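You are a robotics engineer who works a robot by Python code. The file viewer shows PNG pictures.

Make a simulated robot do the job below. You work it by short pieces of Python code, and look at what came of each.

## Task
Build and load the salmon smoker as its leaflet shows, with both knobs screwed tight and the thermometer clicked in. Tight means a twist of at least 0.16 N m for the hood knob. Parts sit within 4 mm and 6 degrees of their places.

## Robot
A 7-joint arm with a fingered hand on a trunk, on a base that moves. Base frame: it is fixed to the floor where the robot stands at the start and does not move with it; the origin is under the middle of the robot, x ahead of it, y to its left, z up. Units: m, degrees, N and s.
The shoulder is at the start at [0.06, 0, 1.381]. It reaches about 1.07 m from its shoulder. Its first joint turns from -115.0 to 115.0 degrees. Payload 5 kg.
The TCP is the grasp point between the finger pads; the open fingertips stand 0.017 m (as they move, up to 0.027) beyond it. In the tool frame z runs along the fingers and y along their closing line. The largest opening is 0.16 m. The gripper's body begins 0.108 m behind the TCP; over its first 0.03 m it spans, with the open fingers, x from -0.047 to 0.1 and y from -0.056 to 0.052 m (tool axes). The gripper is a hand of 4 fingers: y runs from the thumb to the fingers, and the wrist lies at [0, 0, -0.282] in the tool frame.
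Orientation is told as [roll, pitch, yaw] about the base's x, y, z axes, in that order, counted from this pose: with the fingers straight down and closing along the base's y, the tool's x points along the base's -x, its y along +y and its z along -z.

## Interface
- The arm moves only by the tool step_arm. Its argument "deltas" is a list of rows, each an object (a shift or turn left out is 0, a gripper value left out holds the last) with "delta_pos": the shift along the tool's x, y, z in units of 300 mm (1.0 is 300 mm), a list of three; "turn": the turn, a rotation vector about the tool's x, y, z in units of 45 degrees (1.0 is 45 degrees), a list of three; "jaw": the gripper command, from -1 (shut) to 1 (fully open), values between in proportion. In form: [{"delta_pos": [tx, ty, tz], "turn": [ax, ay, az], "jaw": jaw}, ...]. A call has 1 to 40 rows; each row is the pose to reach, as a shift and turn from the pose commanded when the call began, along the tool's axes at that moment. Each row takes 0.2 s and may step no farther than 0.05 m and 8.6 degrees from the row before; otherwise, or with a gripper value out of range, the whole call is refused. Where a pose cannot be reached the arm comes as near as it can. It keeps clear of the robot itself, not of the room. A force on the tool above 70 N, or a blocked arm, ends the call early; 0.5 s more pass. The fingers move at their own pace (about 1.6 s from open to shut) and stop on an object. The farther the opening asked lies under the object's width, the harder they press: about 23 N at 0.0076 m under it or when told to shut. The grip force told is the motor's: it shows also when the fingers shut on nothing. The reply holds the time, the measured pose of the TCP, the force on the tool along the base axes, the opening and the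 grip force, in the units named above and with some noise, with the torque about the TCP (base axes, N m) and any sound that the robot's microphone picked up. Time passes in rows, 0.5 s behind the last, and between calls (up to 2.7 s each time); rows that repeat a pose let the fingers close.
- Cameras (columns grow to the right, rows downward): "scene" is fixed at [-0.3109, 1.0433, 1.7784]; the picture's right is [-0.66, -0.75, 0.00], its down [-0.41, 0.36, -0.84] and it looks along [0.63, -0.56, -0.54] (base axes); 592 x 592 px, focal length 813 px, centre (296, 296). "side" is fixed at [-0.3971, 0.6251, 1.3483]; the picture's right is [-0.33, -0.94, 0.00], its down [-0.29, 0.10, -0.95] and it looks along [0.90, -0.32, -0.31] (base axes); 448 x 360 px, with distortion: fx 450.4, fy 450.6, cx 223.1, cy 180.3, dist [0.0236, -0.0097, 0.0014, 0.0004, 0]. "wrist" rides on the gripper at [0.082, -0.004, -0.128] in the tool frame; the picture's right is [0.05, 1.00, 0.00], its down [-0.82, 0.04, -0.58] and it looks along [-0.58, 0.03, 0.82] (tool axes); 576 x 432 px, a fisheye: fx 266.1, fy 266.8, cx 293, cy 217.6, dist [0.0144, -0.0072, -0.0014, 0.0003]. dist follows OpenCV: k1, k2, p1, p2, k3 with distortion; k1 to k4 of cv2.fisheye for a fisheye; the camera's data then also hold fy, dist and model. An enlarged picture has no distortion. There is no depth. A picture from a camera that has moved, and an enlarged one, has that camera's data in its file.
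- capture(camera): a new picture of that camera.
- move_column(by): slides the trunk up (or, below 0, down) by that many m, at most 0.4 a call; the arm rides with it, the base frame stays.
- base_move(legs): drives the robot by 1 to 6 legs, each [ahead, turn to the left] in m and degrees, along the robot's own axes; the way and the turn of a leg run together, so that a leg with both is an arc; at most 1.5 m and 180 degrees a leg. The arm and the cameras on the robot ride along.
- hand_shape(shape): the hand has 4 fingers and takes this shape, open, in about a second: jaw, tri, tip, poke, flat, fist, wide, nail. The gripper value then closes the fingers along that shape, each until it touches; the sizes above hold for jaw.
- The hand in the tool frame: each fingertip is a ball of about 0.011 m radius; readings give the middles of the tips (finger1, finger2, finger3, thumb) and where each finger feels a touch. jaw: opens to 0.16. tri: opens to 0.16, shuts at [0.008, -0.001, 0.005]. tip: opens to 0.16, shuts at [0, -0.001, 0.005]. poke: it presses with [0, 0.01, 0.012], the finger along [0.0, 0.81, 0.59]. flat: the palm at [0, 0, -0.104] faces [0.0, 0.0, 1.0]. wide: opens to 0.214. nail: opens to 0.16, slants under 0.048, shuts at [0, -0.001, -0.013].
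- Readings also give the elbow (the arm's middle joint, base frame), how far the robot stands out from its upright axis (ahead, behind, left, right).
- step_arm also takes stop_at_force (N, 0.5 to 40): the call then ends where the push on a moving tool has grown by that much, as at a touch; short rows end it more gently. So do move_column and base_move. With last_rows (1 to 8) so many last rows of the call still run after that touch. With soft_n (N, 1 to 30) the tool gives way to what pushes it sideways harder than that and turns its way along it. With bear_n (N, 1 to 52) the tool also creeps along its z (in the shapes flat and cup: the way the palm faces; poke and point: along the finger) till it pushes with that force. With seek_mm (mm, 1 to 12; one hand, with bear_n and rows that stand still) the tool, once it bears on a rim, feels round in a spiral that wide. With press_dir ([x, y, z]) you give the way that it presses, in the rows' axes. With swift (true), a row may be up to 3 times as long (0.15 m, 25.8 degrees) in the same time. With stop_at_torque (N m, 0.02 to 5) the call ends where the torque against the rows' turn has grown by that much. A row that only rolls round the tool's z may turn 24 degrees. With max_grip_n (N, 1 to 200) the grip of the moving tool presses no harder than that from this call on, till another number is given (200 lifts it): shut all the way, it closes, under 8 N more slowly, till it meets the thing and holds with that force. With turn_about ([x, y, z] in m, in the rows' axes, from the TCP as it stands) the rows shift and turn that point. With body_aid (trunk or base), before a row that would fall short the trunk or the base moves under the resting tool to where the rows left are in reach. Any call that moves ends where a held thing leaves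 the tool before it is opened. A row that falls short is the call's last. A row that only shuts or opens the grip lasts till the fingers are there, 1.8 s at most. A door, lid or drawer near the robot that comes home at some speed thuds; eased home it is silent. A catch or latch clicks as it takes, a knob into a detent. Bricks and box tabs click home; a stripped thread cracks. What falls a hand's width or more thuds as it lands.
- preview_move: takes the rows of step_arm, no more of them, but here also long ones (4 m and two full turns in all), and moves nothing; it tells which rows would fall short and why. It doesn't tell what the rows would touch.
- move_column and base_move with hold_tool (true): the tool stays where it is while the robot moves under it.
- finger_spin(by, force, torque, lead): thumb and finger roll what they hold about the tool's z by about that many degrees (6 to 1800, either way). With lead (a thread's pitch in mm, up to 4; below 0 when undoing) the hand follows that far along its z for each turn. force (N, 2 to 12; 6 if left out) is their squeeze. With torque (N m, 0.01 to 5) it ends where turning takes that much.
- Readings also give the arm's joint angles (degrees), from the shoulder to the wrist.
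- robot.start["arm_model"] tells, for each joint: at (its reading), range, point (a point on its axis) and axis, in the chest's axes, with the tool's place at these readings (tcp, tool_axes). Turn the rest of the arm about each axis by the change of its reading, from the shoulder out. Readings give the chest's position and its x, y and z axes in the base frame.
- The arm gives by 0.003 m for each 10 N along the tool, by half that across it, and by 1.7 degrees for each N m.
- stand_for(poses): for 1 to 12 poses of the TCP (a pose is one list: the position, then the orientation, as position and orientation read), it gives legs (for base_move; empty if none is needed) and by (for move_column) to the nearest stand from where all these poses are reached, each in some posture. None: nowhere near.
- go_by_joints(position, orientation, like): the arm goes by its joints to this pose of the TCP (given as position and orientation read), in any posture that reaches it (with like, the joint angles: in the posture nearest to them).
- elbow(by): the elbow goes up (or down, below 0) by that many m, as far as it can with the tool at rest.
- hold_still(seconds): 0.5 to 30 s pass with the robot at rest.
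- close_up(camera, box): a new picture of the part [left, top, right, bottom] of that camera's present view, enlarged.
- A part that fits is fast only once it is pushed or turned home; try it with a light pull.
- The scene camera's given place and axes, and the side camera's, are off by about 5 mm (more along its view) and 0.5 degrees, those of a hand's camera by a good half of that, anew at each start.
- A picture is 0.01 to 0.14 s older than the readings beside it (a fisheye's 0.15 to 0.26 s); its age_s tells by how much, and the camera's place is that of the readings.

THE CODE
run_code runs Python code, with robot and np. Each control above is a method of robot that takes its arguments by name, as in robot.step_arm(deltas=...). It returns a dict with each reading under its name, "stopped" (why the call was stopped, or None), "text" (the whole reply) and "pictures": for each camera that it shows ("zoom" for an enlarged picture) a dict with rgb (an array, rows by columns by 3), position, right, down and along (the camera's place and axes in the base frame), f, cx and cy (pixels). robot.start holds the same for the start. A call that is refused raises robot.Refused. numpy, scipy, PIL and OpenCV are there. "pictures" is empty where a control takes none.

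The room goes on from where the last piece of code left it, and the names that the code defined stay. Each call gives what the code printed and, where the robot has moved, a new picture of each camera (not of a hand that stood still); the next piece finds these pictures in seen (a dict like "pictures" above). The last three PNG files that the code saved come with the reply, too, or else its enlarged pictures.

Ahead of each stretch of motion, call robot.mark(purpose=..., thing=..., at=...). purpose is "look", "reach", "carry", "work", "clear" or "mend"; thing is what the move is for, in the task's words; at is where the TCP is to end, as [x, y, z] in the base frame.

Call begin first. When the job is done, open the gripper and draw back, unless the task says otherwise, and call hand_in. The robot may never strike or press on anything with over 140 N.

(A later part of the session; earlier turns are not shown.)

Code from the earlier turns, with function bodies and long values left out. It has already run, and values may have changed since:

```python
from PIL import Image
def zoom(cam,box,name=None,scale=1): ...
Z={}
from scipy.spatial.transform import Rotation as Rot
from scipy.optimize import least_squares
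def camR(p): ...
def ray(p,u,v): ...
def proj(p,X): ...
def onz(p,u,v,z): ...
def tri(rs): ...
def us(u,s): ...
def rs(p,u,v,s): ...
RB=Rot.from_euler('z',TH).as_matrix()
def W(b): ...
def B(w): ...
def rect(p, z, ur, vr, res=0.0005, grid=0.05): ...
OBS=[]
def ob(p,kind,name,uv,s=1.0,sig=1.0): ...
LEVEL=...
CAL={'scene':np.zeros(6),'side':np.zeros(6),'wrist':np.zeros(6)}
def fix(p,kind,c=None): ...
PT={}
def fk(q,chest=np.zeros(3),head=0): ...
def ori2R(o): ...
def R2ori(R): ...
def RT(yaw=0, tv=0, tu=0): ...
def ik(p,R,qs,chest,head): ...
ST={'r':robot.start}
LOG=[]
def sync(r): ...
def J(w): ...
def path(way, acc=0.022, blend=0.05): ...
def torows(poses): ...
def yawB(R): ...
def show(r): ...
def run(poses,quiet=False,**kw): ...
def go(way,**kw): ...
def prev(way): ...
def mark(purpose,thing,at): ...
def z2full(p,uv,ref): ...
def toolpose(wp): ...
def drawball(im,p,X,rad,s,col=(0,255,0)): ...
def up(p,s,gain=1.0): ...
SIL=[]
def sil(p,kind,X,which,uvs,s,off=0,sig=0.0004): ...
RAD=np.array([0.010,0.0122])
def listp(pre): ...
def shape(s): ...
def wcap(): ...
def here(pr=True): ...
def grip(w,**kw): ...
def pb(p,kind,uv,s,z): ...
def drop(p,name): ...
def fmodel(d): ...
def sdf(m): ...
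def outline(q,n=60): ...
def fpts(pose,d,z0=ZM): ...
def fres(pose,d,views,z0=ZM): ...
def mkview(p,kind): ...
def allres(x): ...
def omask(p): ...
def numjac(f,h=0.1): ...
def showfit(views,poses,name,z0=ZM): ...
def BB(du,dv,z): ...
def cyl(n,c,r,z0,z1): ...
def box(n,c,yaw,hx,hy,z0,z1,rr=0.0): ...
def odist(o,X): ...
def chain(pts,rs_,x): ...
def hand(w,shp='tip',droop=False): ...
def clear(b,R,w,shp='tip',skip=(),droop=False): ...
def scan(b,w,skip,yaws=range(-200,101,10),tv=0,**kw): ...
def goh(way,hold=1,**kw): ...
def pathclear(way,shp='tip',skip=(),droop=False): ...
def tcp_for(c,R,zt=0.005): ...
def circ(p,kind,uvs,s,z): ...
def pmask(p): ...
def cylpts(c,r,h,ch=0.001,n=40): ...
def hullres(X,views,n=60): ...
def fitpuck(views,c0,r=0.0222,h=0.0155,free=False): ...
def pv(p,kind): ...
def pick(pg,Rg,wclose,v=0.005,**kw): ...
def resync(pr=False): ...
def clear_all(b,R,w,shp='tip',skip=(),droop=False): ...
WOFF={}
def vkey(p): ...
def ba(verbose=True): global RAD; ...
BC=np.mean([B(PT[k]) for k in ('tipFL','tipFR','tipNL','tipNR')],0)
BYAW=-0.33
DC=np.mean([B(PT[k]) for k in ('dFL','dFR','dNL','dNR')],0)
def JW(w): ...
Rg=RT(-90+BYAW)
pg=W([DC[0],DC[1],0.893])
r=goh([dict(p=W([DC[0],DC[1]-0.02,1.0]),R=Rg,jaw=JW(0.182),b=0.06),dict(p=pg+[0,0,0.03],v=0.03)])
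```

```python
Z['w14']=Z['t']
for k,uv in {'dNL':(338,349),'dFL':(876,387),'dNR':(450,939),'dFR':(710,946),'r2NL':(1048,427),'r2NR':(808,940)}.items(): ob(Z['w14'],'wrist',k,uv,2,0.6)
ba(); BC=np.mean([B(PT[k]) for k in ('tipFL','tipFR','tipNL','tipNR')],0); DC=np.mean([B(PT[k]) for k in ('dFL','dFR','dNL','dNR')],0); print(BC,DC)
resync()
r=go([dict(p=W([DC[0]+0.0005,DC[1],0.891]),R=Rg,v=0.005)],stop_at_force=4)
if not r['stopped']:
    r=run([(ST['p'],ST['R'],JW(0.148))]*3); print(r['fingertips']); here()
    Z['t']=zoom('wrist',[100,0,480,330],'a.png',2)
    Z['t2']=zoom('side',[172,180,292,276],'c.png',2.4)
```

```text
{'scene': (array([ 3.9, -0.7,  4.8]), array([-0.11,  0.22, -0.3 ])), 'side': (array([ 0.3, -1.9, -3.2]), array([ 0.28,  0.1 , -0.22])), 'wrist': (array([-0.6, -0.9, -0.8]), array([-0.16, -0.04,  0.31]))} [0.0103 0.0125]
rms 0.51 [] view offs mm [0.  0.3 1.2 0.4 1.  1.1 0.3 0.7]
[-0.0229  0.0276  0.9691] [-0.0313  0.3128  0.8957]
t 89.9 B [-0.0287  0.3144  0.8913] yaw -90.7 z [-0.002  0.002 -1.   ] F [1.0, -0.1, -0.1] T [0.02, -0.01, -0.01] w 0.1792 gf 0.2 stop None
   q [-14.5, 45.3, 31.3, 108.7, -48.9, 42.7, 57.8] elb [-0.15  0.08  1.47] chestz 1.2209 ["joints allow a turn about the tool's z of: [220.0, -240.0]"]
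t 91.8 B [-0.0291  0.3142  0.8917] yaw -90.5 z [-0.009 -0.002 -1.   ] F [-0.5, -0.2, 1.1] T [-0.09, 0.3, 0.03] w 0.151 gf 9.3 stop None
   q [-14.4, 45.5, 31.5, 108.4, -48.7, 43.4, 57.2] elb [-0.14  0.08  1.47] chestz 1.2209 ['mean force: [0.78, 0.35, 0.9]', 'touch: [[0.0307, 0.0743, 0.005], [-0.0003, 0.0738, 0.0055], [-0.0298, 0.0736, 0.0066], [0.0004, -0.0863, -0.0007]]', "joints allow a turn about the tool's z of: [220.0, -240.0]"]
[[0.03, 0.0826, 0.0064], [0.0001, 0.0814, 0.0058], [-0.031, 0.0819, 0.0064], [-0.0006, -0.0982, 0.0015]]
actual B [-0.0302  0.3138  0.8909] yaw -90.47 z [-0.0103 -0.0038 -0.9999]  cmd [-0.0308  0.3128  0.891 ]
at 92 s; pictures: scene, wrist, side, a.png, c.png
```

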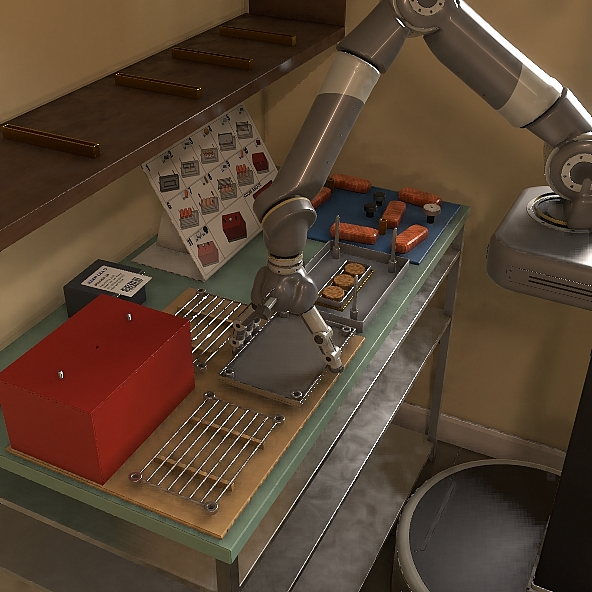

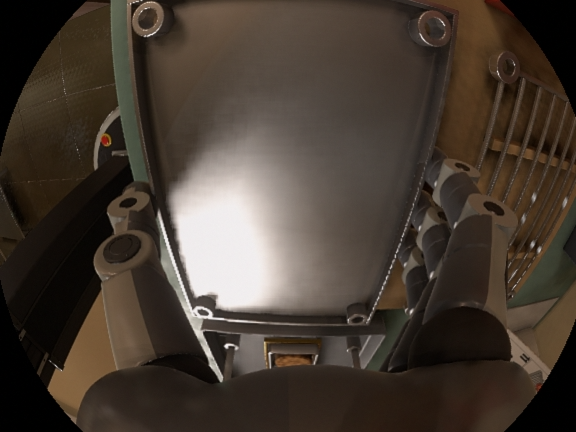

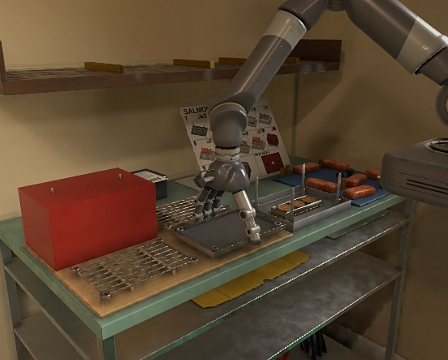

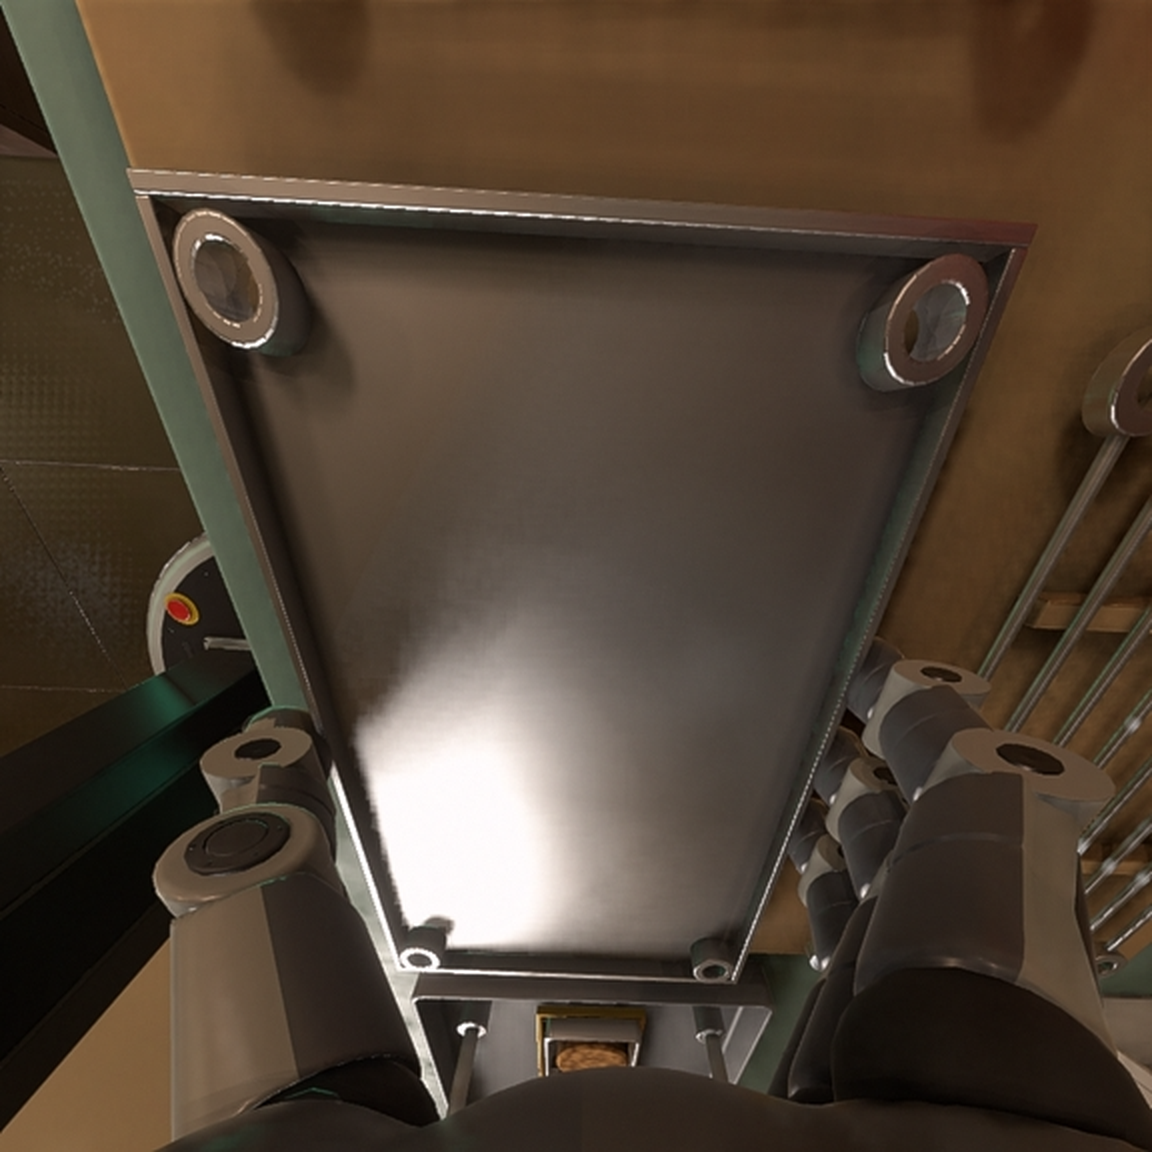

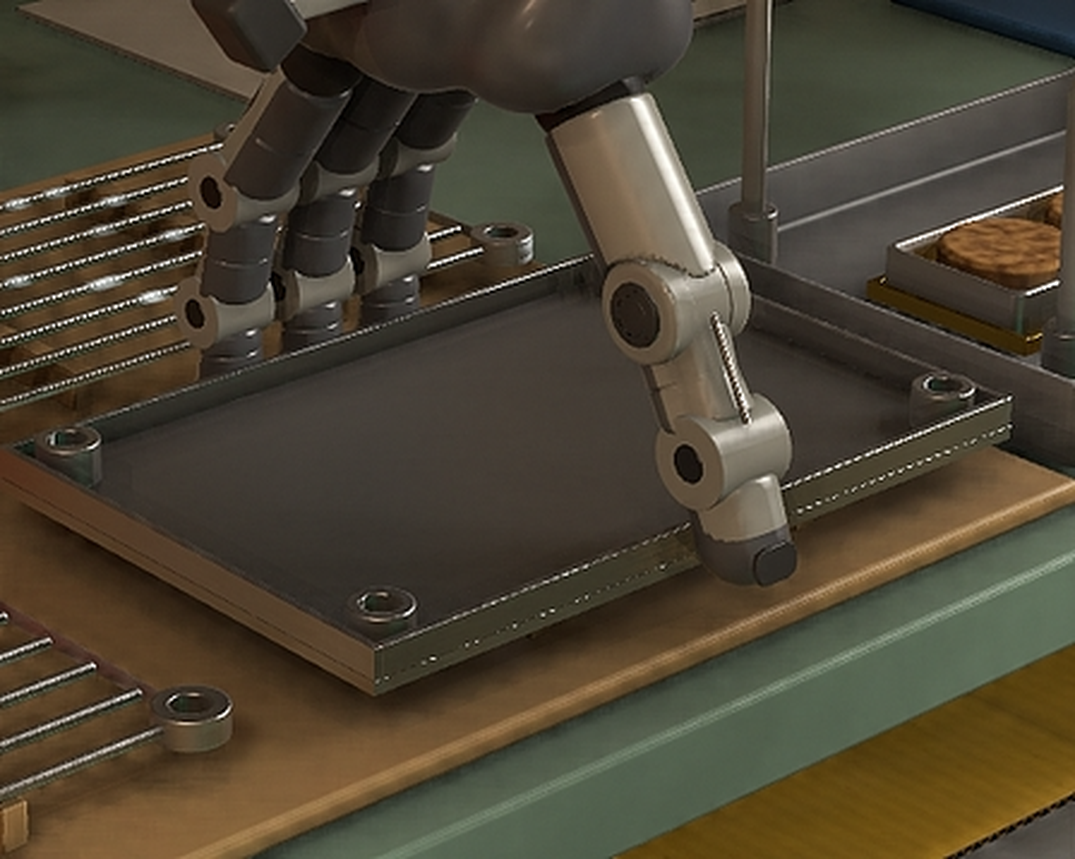

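```python
resync(); b=B(ST['p'])
mark('carry','drip tray',W([BC[0]+0.006,BC[1],0.902]))
Rg=RT(-90+BYAW)
ps=[(ST['p'],ST['R'],JW(0.14))]*2; ST['jaw']=JW(0.14)
ps+=path([dict(p=W([b[0],b[1],0.93]),R=Rg,v=0.012,b=0.0),dict(p=W([b[0],b[1],1.005]),v=0.03,b=0.03),dict(p=W([BC[0]+0.005,BC[1]+0.001,1.005]),v=0.04,b=0.012),dict(p=W([BC[0]+0.005,BC[1]+0.001,0.992]),v=0.01)])
r=run(ps+[ps[-1]]*2); print(r['fingertips']); here()
Z['t']=zoom('wrist',[100,0,480,330],'a.png',2)
Z['t3']=zoom('scene',[268,190,418,340],'b.png',2)
Z['t2']=zoom('side',[240,150,360,246],'c.png',2.4)
```

```text
t 95.3 B [-0.0231  0.084   1.0051] yaw -90.4 z [ 0.011  0.007 -1.   ] F [-0.6, 0.1, -0.1] T [0.03, 0.03, 0.01] w 0.1295 gf 17.7 stop stopped in row 15: the held thing left the tool; the commanded pose is now the measured one
   q [23.0, 21.6, 41.2, 126.6, -34.2, 44.5, 21.7] elb [-0.27 -0.05  1.57] chestz 1.2208 ["joints allow a turn about the tool's z of: [280.0, -210.0]", 'stopped in row 15: the held thing left the tool; the commanded pose is now the measured one']
[[0.0302, 0.0692, 0.0089], [0.0003, 0.0691, 0.0095], [-0.0302, 0.0699, 0.0083], [0.0, -0.0657, 0.0104]]
actual B [-0.0226  0.0849  1.0067] yaw -90.22 z [ 0.0091  0.0044 -0.9999]  cmd [-0.0231  0.084   1.0051]
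at 96 s; pictures: scene, wrist, side, a.png, b.png, c.png
```

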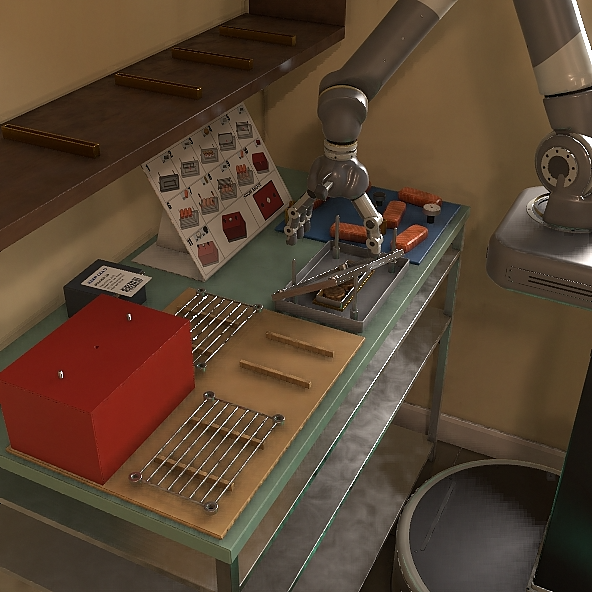

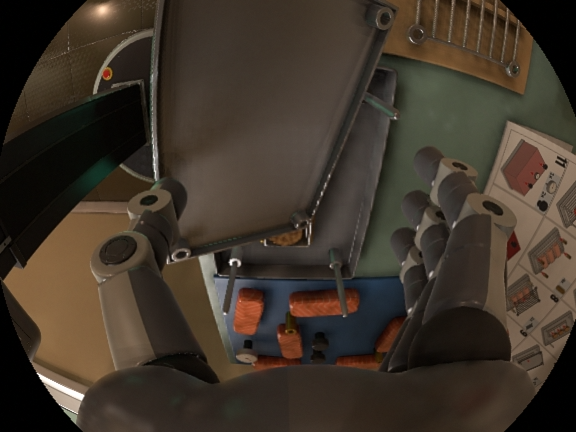

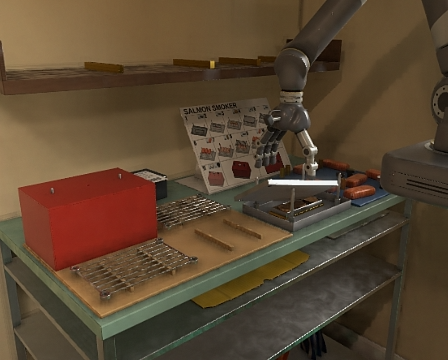

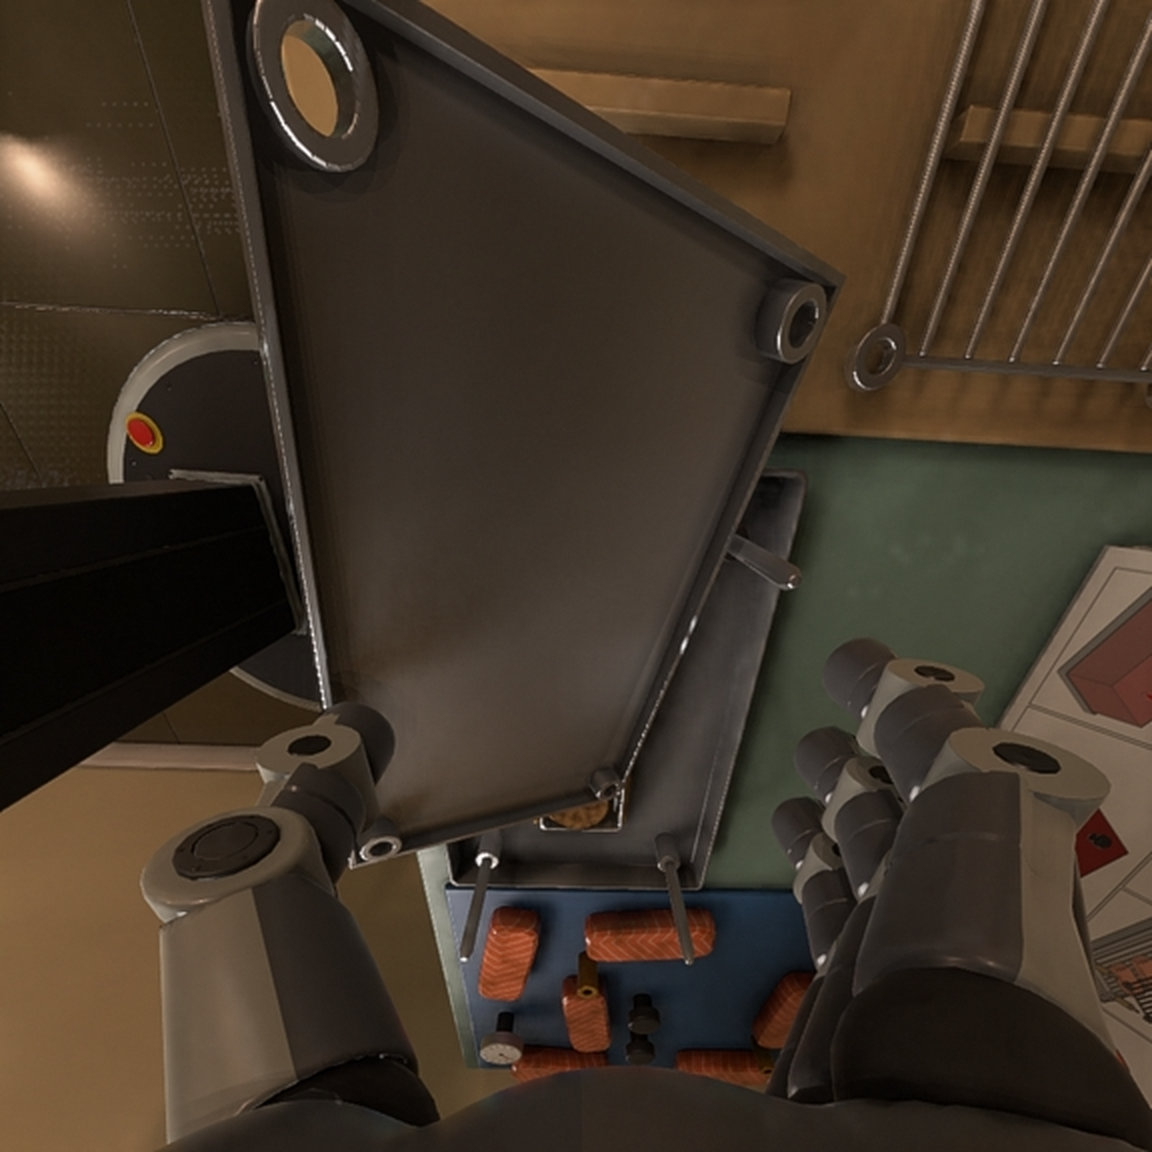

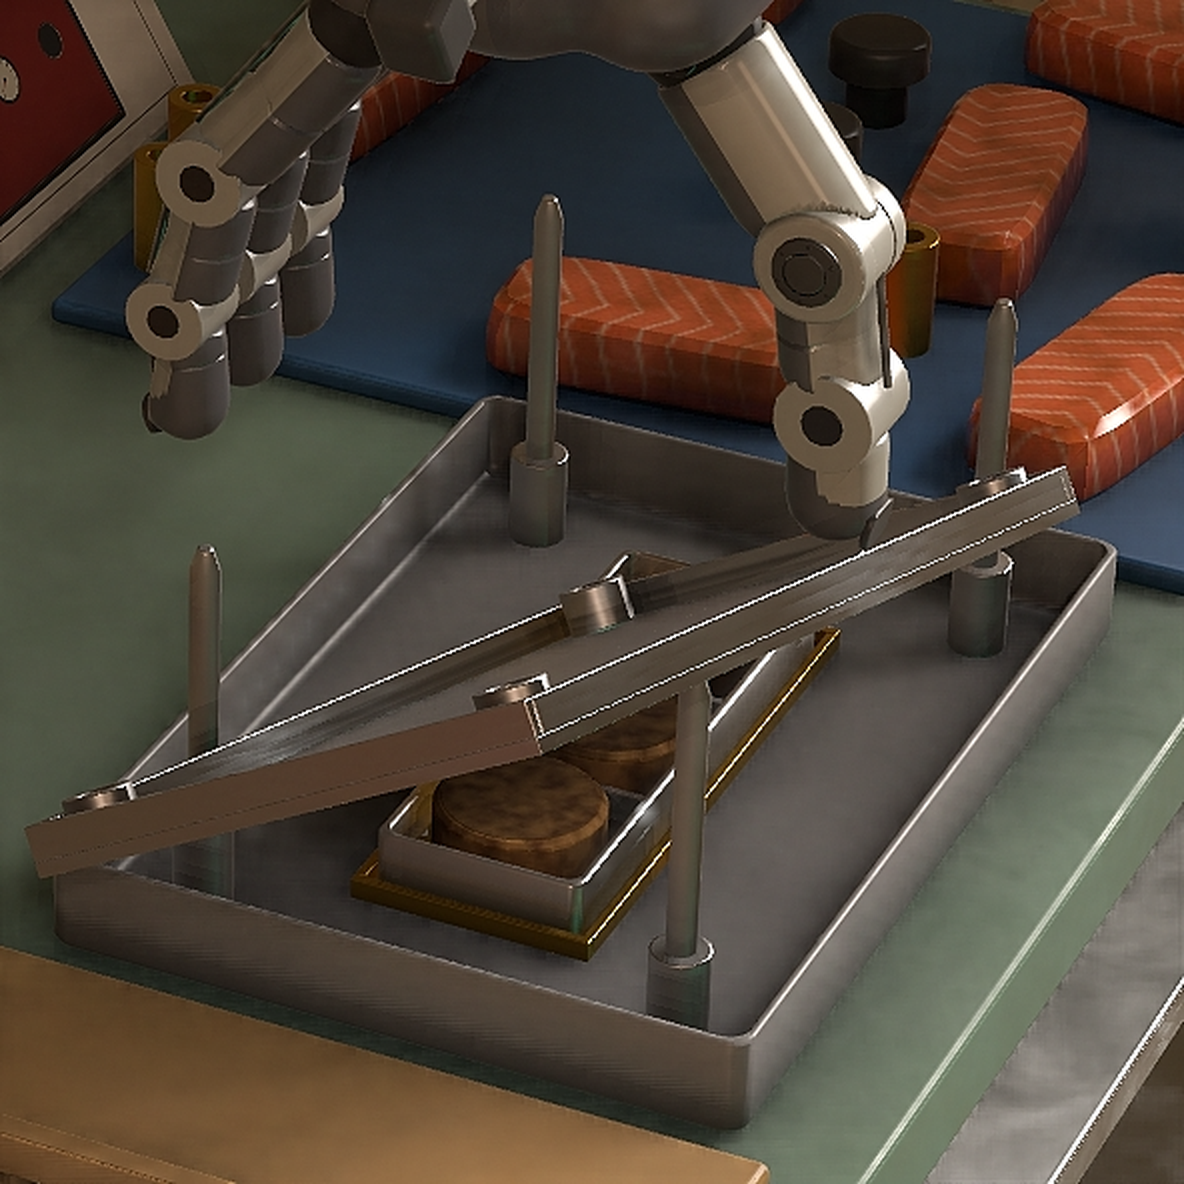

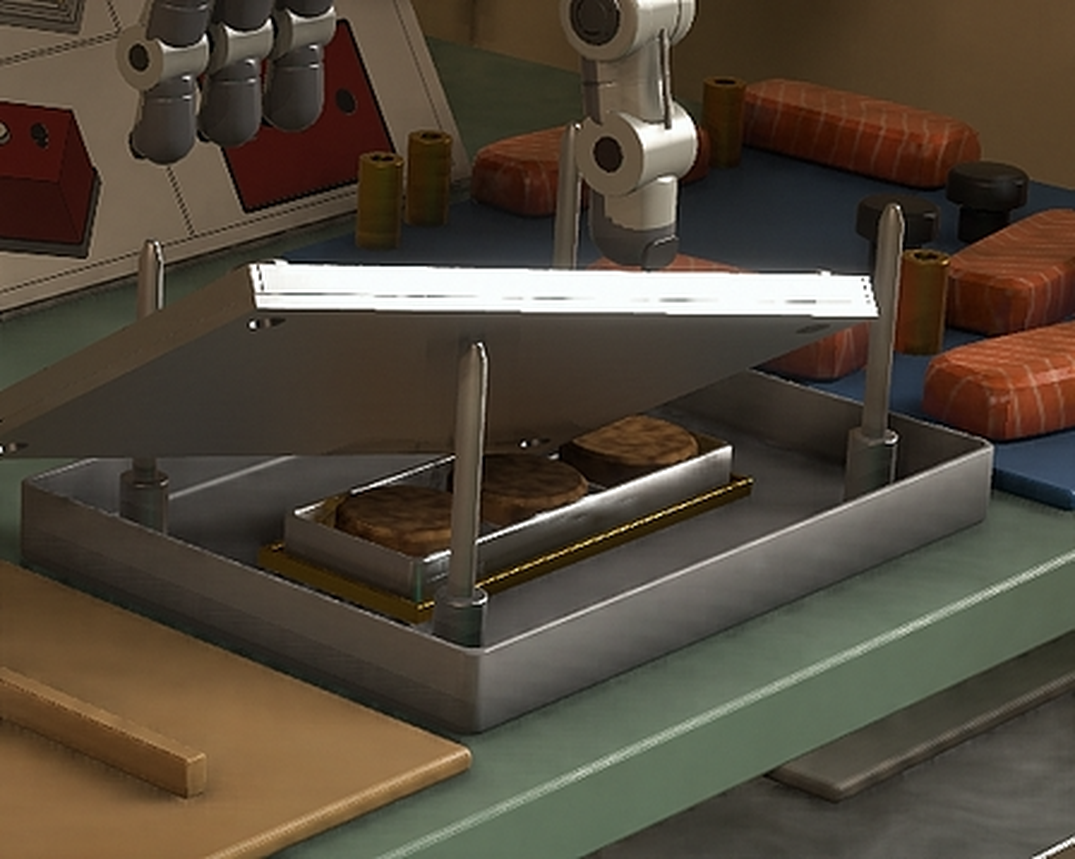

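```python
print(LOG[-1]['text'])
r=robot.hold_still(seconds=1.0); ST['r']=r; show(r); print(r['fingertips'])
Z['t']=zoom('wrist',[100,0,480,330],'a.png',2)
Z['t3']=zoom('scene',[260,210,410,360],'b.png',2)
Z['t2']=zoom('side',[230,150,360,254],'c.png',2.4)
```

```text
clock: 95.3
position: [0.6781, 0.0522, 1.0051]
orientation: [0.6, 0.4, -67.8]
contact_force: [-0.6, 0.1, -0.1]
ft_torque: [0.03, 0.03, 0.01]
grip_width: 0.1295
gripper_force: 17.7
shape: wide
fingertips: [[0.0302, 0.0692, 0.0089], [0.0003, 0.0691, 0.0095], [-0.0302, 0.0699, 0.0083], [0.0, -0.0657, 0.0104]]
joint angles: [23.0, 21.6, 41.2, 126.6, -34.2, 44.5, 21.7]
elbow: [0.5078, -0.1692, 1.5707]
joints allow a turn about the tool's z of: [280.0, -210.0]
trunk travel left (down, up): [-0.83, 0.16]
robot x, y, heading: [0.2814, -0.2158, 21.5]
stands out: [0.556, 0.302, 0.345, 0.345]
chest position: [0.2802, -0.213, 1.2208]
chest axes: [[0.9314, 0.3639, 0.0], [-0.3639, 0.9314, 0.0], [0.0, 0.0, 1.0]]
stopped in row 15: the held thing left the tool; the commanded pose is now the measured one
t 97.0 B [-0.0232  0.0837  1.0055] yaw -90.3 z [ 0.005  0.007 -1.   ] F [-0.8, -1.1, 1.1] T [-0.06, 0.12, 0.03] w 0.1411 gf 0.1 stop None
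   q [23.1, 21.7, 41.3, 126.4, -34.1, 45.0, 21.3] elb [-0.27 -0.05  1.57] chestz 1.2208 ['mean force: [0.09, -0.17, 1.49]', 'touch: [-, -, -, [0.002, -0.0868, 0.0157]]']
[[0.0298, 0.0796, 0.0073], [-0.0004, 0.0797, 0.0063], [-0.0307, 0.0801, 0.0067], [0.0001, -0.0836, 0.0042]]
at 97 s; pictures: scene, wrist, side, a.png, b.png, c.png
```

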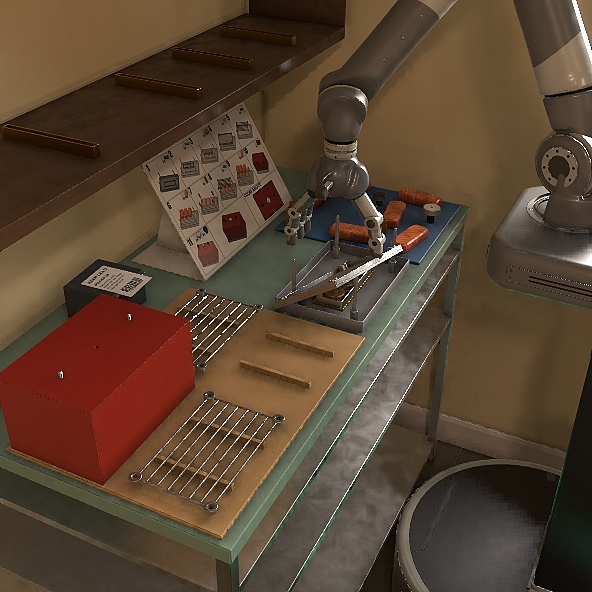

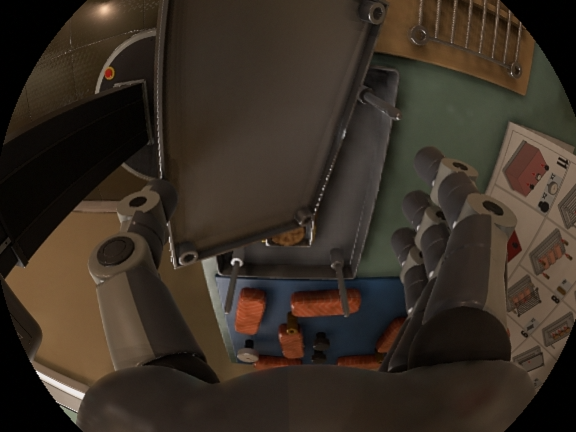

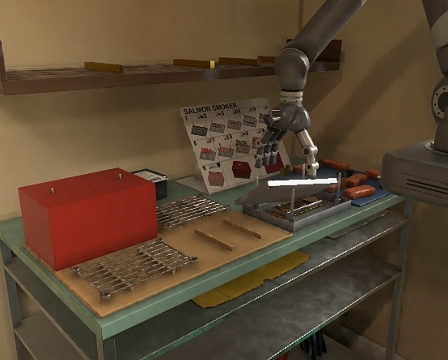

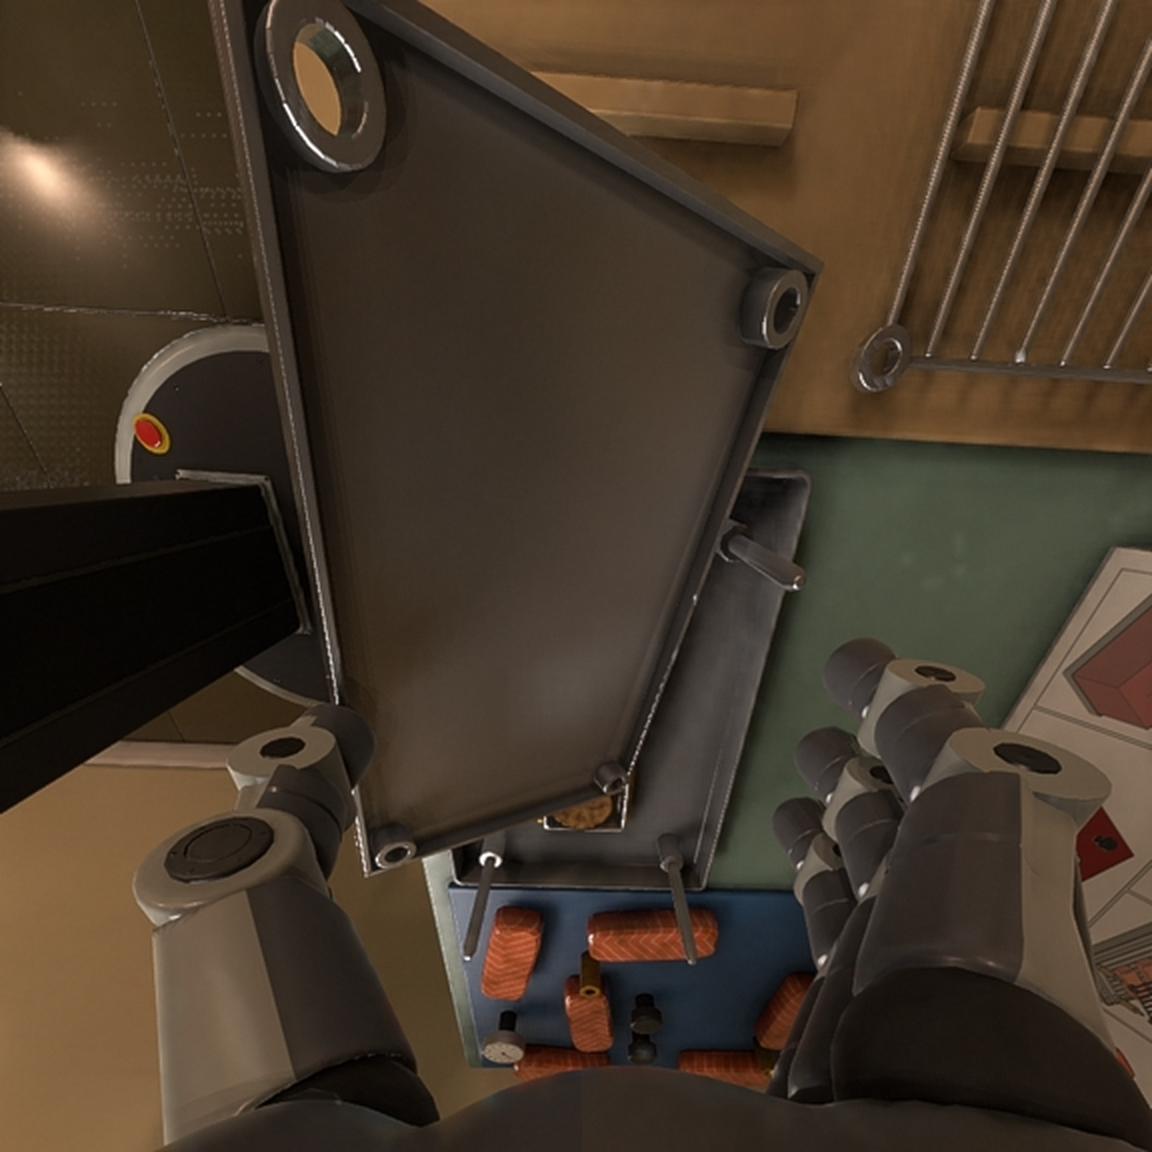

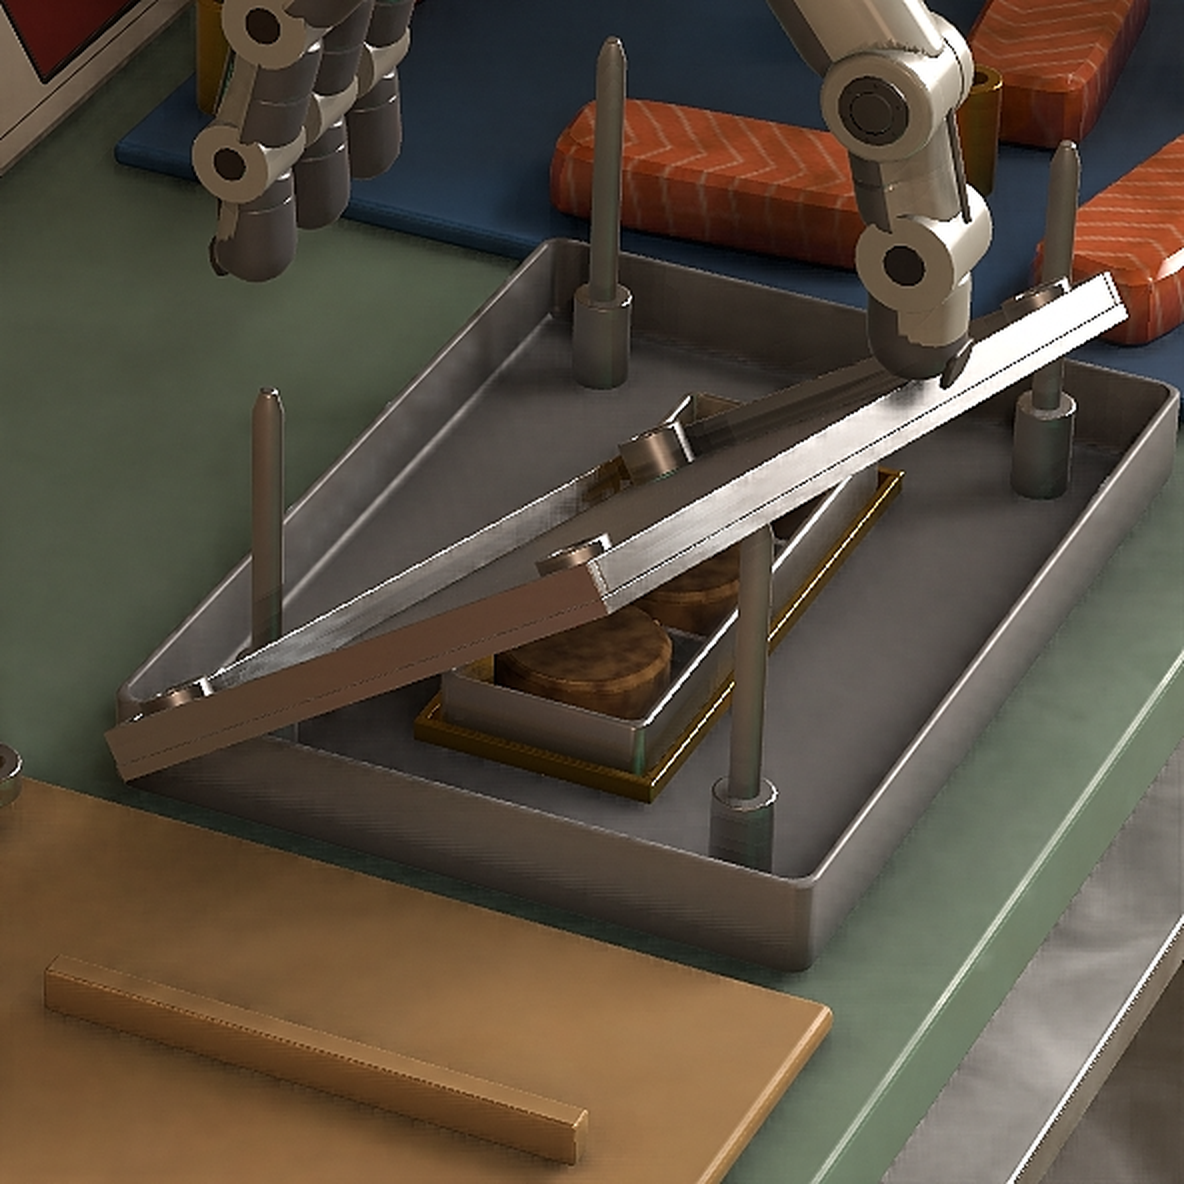

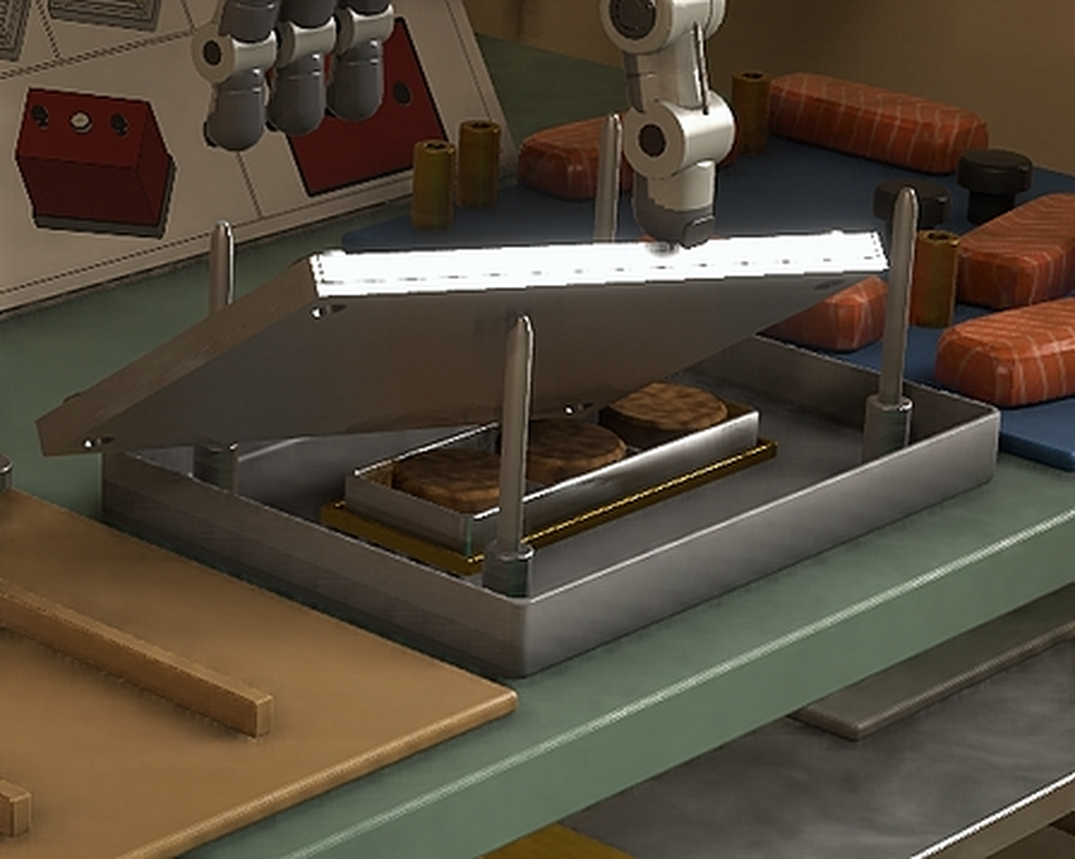

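```python
hx,hy,hh=0.07925,0.119,0.0133; ex,ey=0.06585,0.106
TM={'eNL':(-ex,ey,.016),'eFL':(ex,ey,.016),'eFR':(ex,-ey,.016),'eNR':(-ex,-ey,.016)}
for n,(a,b_) in {'NL':(-hx,hy),'FL':(hx,hy),'FR':(hx,-hy),'NR':(-hx,-hy)}.items(): TM['t'+n]=(a,b_,hh); TM['b'+n]=(a,b_,0)
def fitpose(obs,M,x0):
    # obs: (pic,kind,scale,{name:uv}); pose in bench frame
    def f(x):
        R=Rot.from_rotvec(x[3:]); out=[]
        for p,kind,s,d in obs:
            q=fix(p,kind); X=W(R.apply([M[k] for k in d])+x[:3]); dep=(X-q['position'])@q['along']
            out.append(((proj(q,X)-us(np.array(list(d.values()),float),s))*dep[:,None]/q['f']*1000).ravel())
        return np.concatenate(out)
    r=least_squares(f,x0,loss='soft_l1',x_scale=[.001]*3+[.01]*3); print('res mm',np.round(r.fun,1)); return r.x
obs=[(Z['t'],'wrist',2,{'eNL':(322,78),'eFL':(784,305),'eFR':(617,780),'eNR':(394,852),'tFL':(823,265),'tNR':(365,877)}),
(Z['t3'],'scene',2,{'tNL':(592,560),'bNL':(608,613),'tFL':(106,733),'bFL':(124,780),'tNR':(1110,274),'bNR':(1128,314)}),
(Z['t2'],'side',2.4,{'tNL':(311,256),'bNL':(318,296),'tNR':(880,233),'bNR':(888,270),'bFL':(46,455),'tFL':(36,420)})]
xT=fitpose(obs,TM,np.array([-0.04,0.11,0.94,0,0.6,0])); RTr=Rot.from_rotvec(xT[3:]); print(xT[:3]); print(RTr.as_matrix())
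for k,v in TM.items(): print(k,RTr.apply(v)+xT[:3])
for k in ('tipNL','tipFL'): print(k,'in tray',RTr.inv().apply(B(PT[k])-xT[:3]))
for z in (0.8895,0.9,0.91): print('FL post at',z,RTr.inv().apply(np.r_[B(PT['tipFL'])[:2],z]-xT[:3]))
tp,tR,_=resync(); print('thumb in tray',RTr.inv().apply(B(tp+tR@[0,-0.0836,0.0042])-xT[:3]))
print('base check',pb(Z['t3'],'scene',(268,391),2,0.969),B(PT['tipFL']),pb(Z['t3'],'scene',(1068,143),2,0.969),B(PT['tipNR']))
```

```text
res mm [ 1.6 -0.6  0.2  0.7 -1.2  0.   0.5 -1.8 -0.1 -0.7  0.2 -3.3 -0.9  0.1  0.7  0.2  0.7 -1.2  1.6 -0.5 -0.5 -1.   0.1  1.1 -0.1 -0.1  1.   0.4 -1.4 -0.7 -0.4
 -0.5  0.7  0.4  1.2 -0.7]
[-0.0483  0.1109  0.9377]
[[ 0.8159  0.1832  0.5484]
 [-0.0785  0.9748 -0.2087]
 [-0.5728  0.1272  0.8097]]
eNL [-0.0738  0.2161  1.0018]
eFL [0.0337 0.2057 0.9264]
eFR [-0.0052 -0.0009  0.8994]
eNR [-0.1126  0.0094  0.9748]
tNL [-0.0838  0.2304  1.009 ]
bNL [-0.0911  0.2332  0.9982]
tFL [0.0455 0.2179 0.9182]
bFL [0.0382 0.2207 0.9074]
tFR [ 0.0019 -0.0141  0.8879]
bFR [-0.0054 -0.0113  0.8771]
tNR [-0.1274 -0.0016  0.9787]
bNR [-0.1347  0.0011  0.9679]
tipNL in tray [-0.0524  0.019  -0.0013]
tipFL in tray [0.0554 0.0426 0.0711]
FL post at 0.8895 [0.1009 0.0325 0.0068]
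FL post at 0.9 [0.0948 0.0339 0.0153]
FL post at 0.91 [0.0891 0.0351 0.0234]
thumb in tray [-0.0826 -0.0289  0.0256]
base check [0.044  0.1333 0.969 ] [0.0437 0.1333 0.9689] [-0.0892 -0.079   0.969 ] [-0.0895 -0.078   0.9693]
at 97 s; pictures: none, as the robot has not moved
```

```python
def trayR(Rt): # tool z = -normal, tool y = -tray x (fingers on the near side)
    M=Rt.as_matrix(); z=-M[:,2]; y=-M[:,0]; return RB@np.c_[np.cross(y,z),y,z]
ax=RTr.apply(np.array([0.079,-0.119,0])-[-0.052,0.019,0]); ax/=np.linalg.norm(ax)
for sgn in (1,-1):
    D=Rot.from_rotvec(ax*np.radians(5.6*sgn)); R2=D*RTr; piv=B(PT['tipNL']); c2_=piv+D.apply(xT[:3]-piv)
    if c2_[2]<xT[2]: break
print(c2_,R2.as_matrix())
Rg=trayR(R2); pg=W(c2_+R2.apply([0,0,0.010]))
ch=np.array([0.2812,-0.2155,1.221]); q=np.array(ST['r']['joint angles'])
for nm,p,R in [('mid',W([-0.03,0.09,1.07]),RT(0)),('turned',W([-0.04,0.1,1.06]),RT(82)),('grip',pg,Rg),('place',W([BC[0],BC[1],0.9]),RT(90))]:
    q,e=ik(p,R,q,ch,21.6); print(nm,q.round(),round(e,1),'wrist',B(fk(q,ch,21.6)[2][5]),'elbow',B(fk(q,ch,21.6)[2][3]))
resync()
prev([dict(p=W([-0.03,0.09,1.07]),R=RT(-60)),dict(p=W([-0.03,0.09,1.07]),R=RT(0)),dict(p=W([-0.04,0.1,1.06]),R=RT(82)),dict(p=pg,R=Rg),dict(p=W([BC[0],BC[1],1.01]),R=RT(90)),dict(p=W([BC[0],BC[1],0.9]),R=RT(90))])
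```

```text
[-0.0496  0.1114  0.9357] [[ 0.7746  0.144   0.6158]
 [-0.0659  0.9868 -0.1478]
 [-0.629   0.0739  0.7739]]
mid [ 46.  23.  70. 124. -45.  60. -66.] 0.0 wrist [-0.03    0.09    1.3518] elbow [-0.2929 -0.1072  1.5712]
turned [  50.   34.   81.  126.  -60.   66. -136.] 0.0 wrist [-0.04    0.1     1.3418] elbow [-0.2628 -0.1612  1.5374]
grip [  32.   67.   59.   98.  -60.   95. -163.] 0.0 wrist [0.1301 0.0683 1.1615] elbow [-0.1086 -0.1805  1.3545]
place [  50.   59.   66.  128.  -93.   63. -131.] 0.0 wrist [-0.0229  0.0276  1.1818] elbow [-0.1891 -0.2503  1.4081]
36 rows
every row is in reach
fingertips at the last pose, as now bent (base frame): [[0.638, -0.057, 0.891], [0.626, -0.03, 0.892], [0.615, -0.002, 0.891], [0.778, 0.033, 0.895]]
at 97 s; pictures: scene, wrist, side
```

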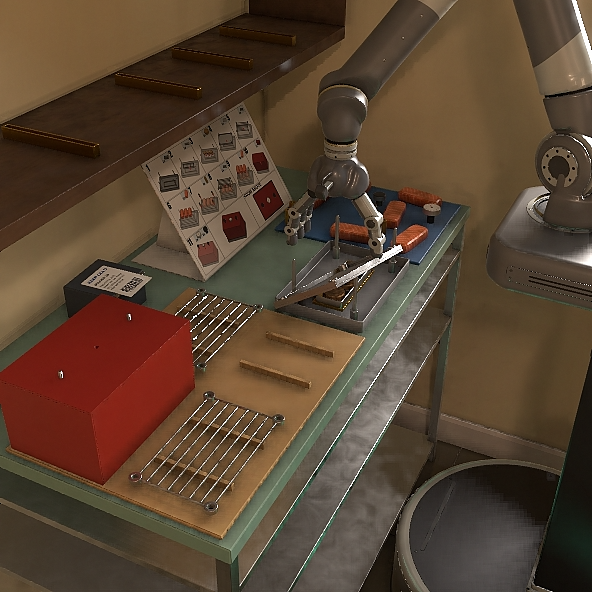

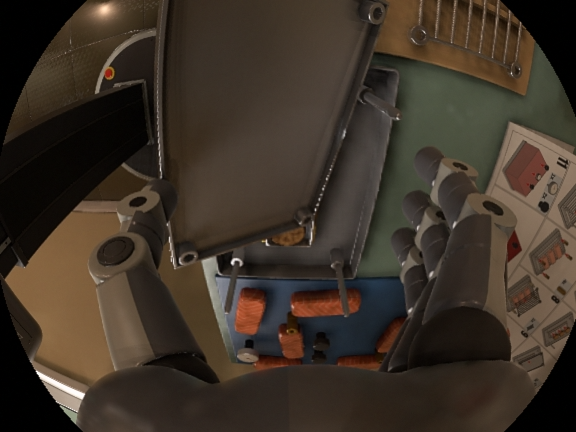

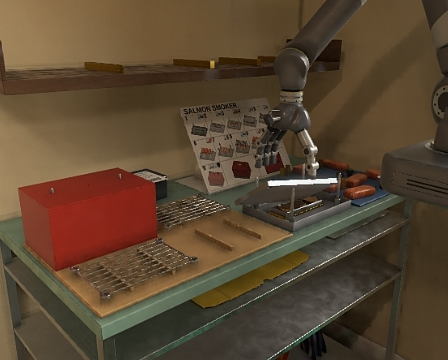

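```python
b=B(ST['p']); mark('mend','drip tray',pg)
way=[dict(p=W([b[0],b[1],b[2]+0.012]),v=0.002,b=0.002),dict(p=W([b[0],b[1],1.06]),v=0.03,b=0.02),dict(p=W([-0.03,0.095,1.075]),R=RT(0),jaw=JW(0.18),b=0.01),dict(p=W([-0.04,0.105,1.065]),R=RT(84,-10))]
r=goh(way); here(); print(r['fingertips'])
Z['t']=zoom('wrist',[100,0,480,330],'a.png',2)
Z['t3']=zoom('scene',[260,210,410,360],'b.png',2)
Z['t2']=zoom('side',[230,150,360,254],'c.png',2.4)
```

```text
t 103.8 B [-0.0414  0.1066  1.0619] yaw 83.7 z [-0.166  0.002 -0.986] F [0.0, 0.2, -0.9] T [-0.04, -0.01, 0.0] w 0.1769 gf 0.0 stop None
   q [43.5, 37.3, 74.0, 118.3, -56.2, 76.1, -147.5] elb [-0.23 -0.15  1.52] chestz 1.2209 ["joints allow a turn about the tool's z of: [350.0, -30.0]"]
actual B [-0.0406  0.1062  1.0626] yaw 83.84 z [-0.1643  0.0032 -0.9864]  cmd [-0.04   0.105  1.065]
[[0.0301, 0.1004, 0.0], [-0.0005, 0.1004, -0.0002], [-0.0311, 0.1006, -0.0002], [0.0, -0.1027, -0.0022]]
at 104 s; pictures: scene, wrist, side, a.png, b.png, c.png
```

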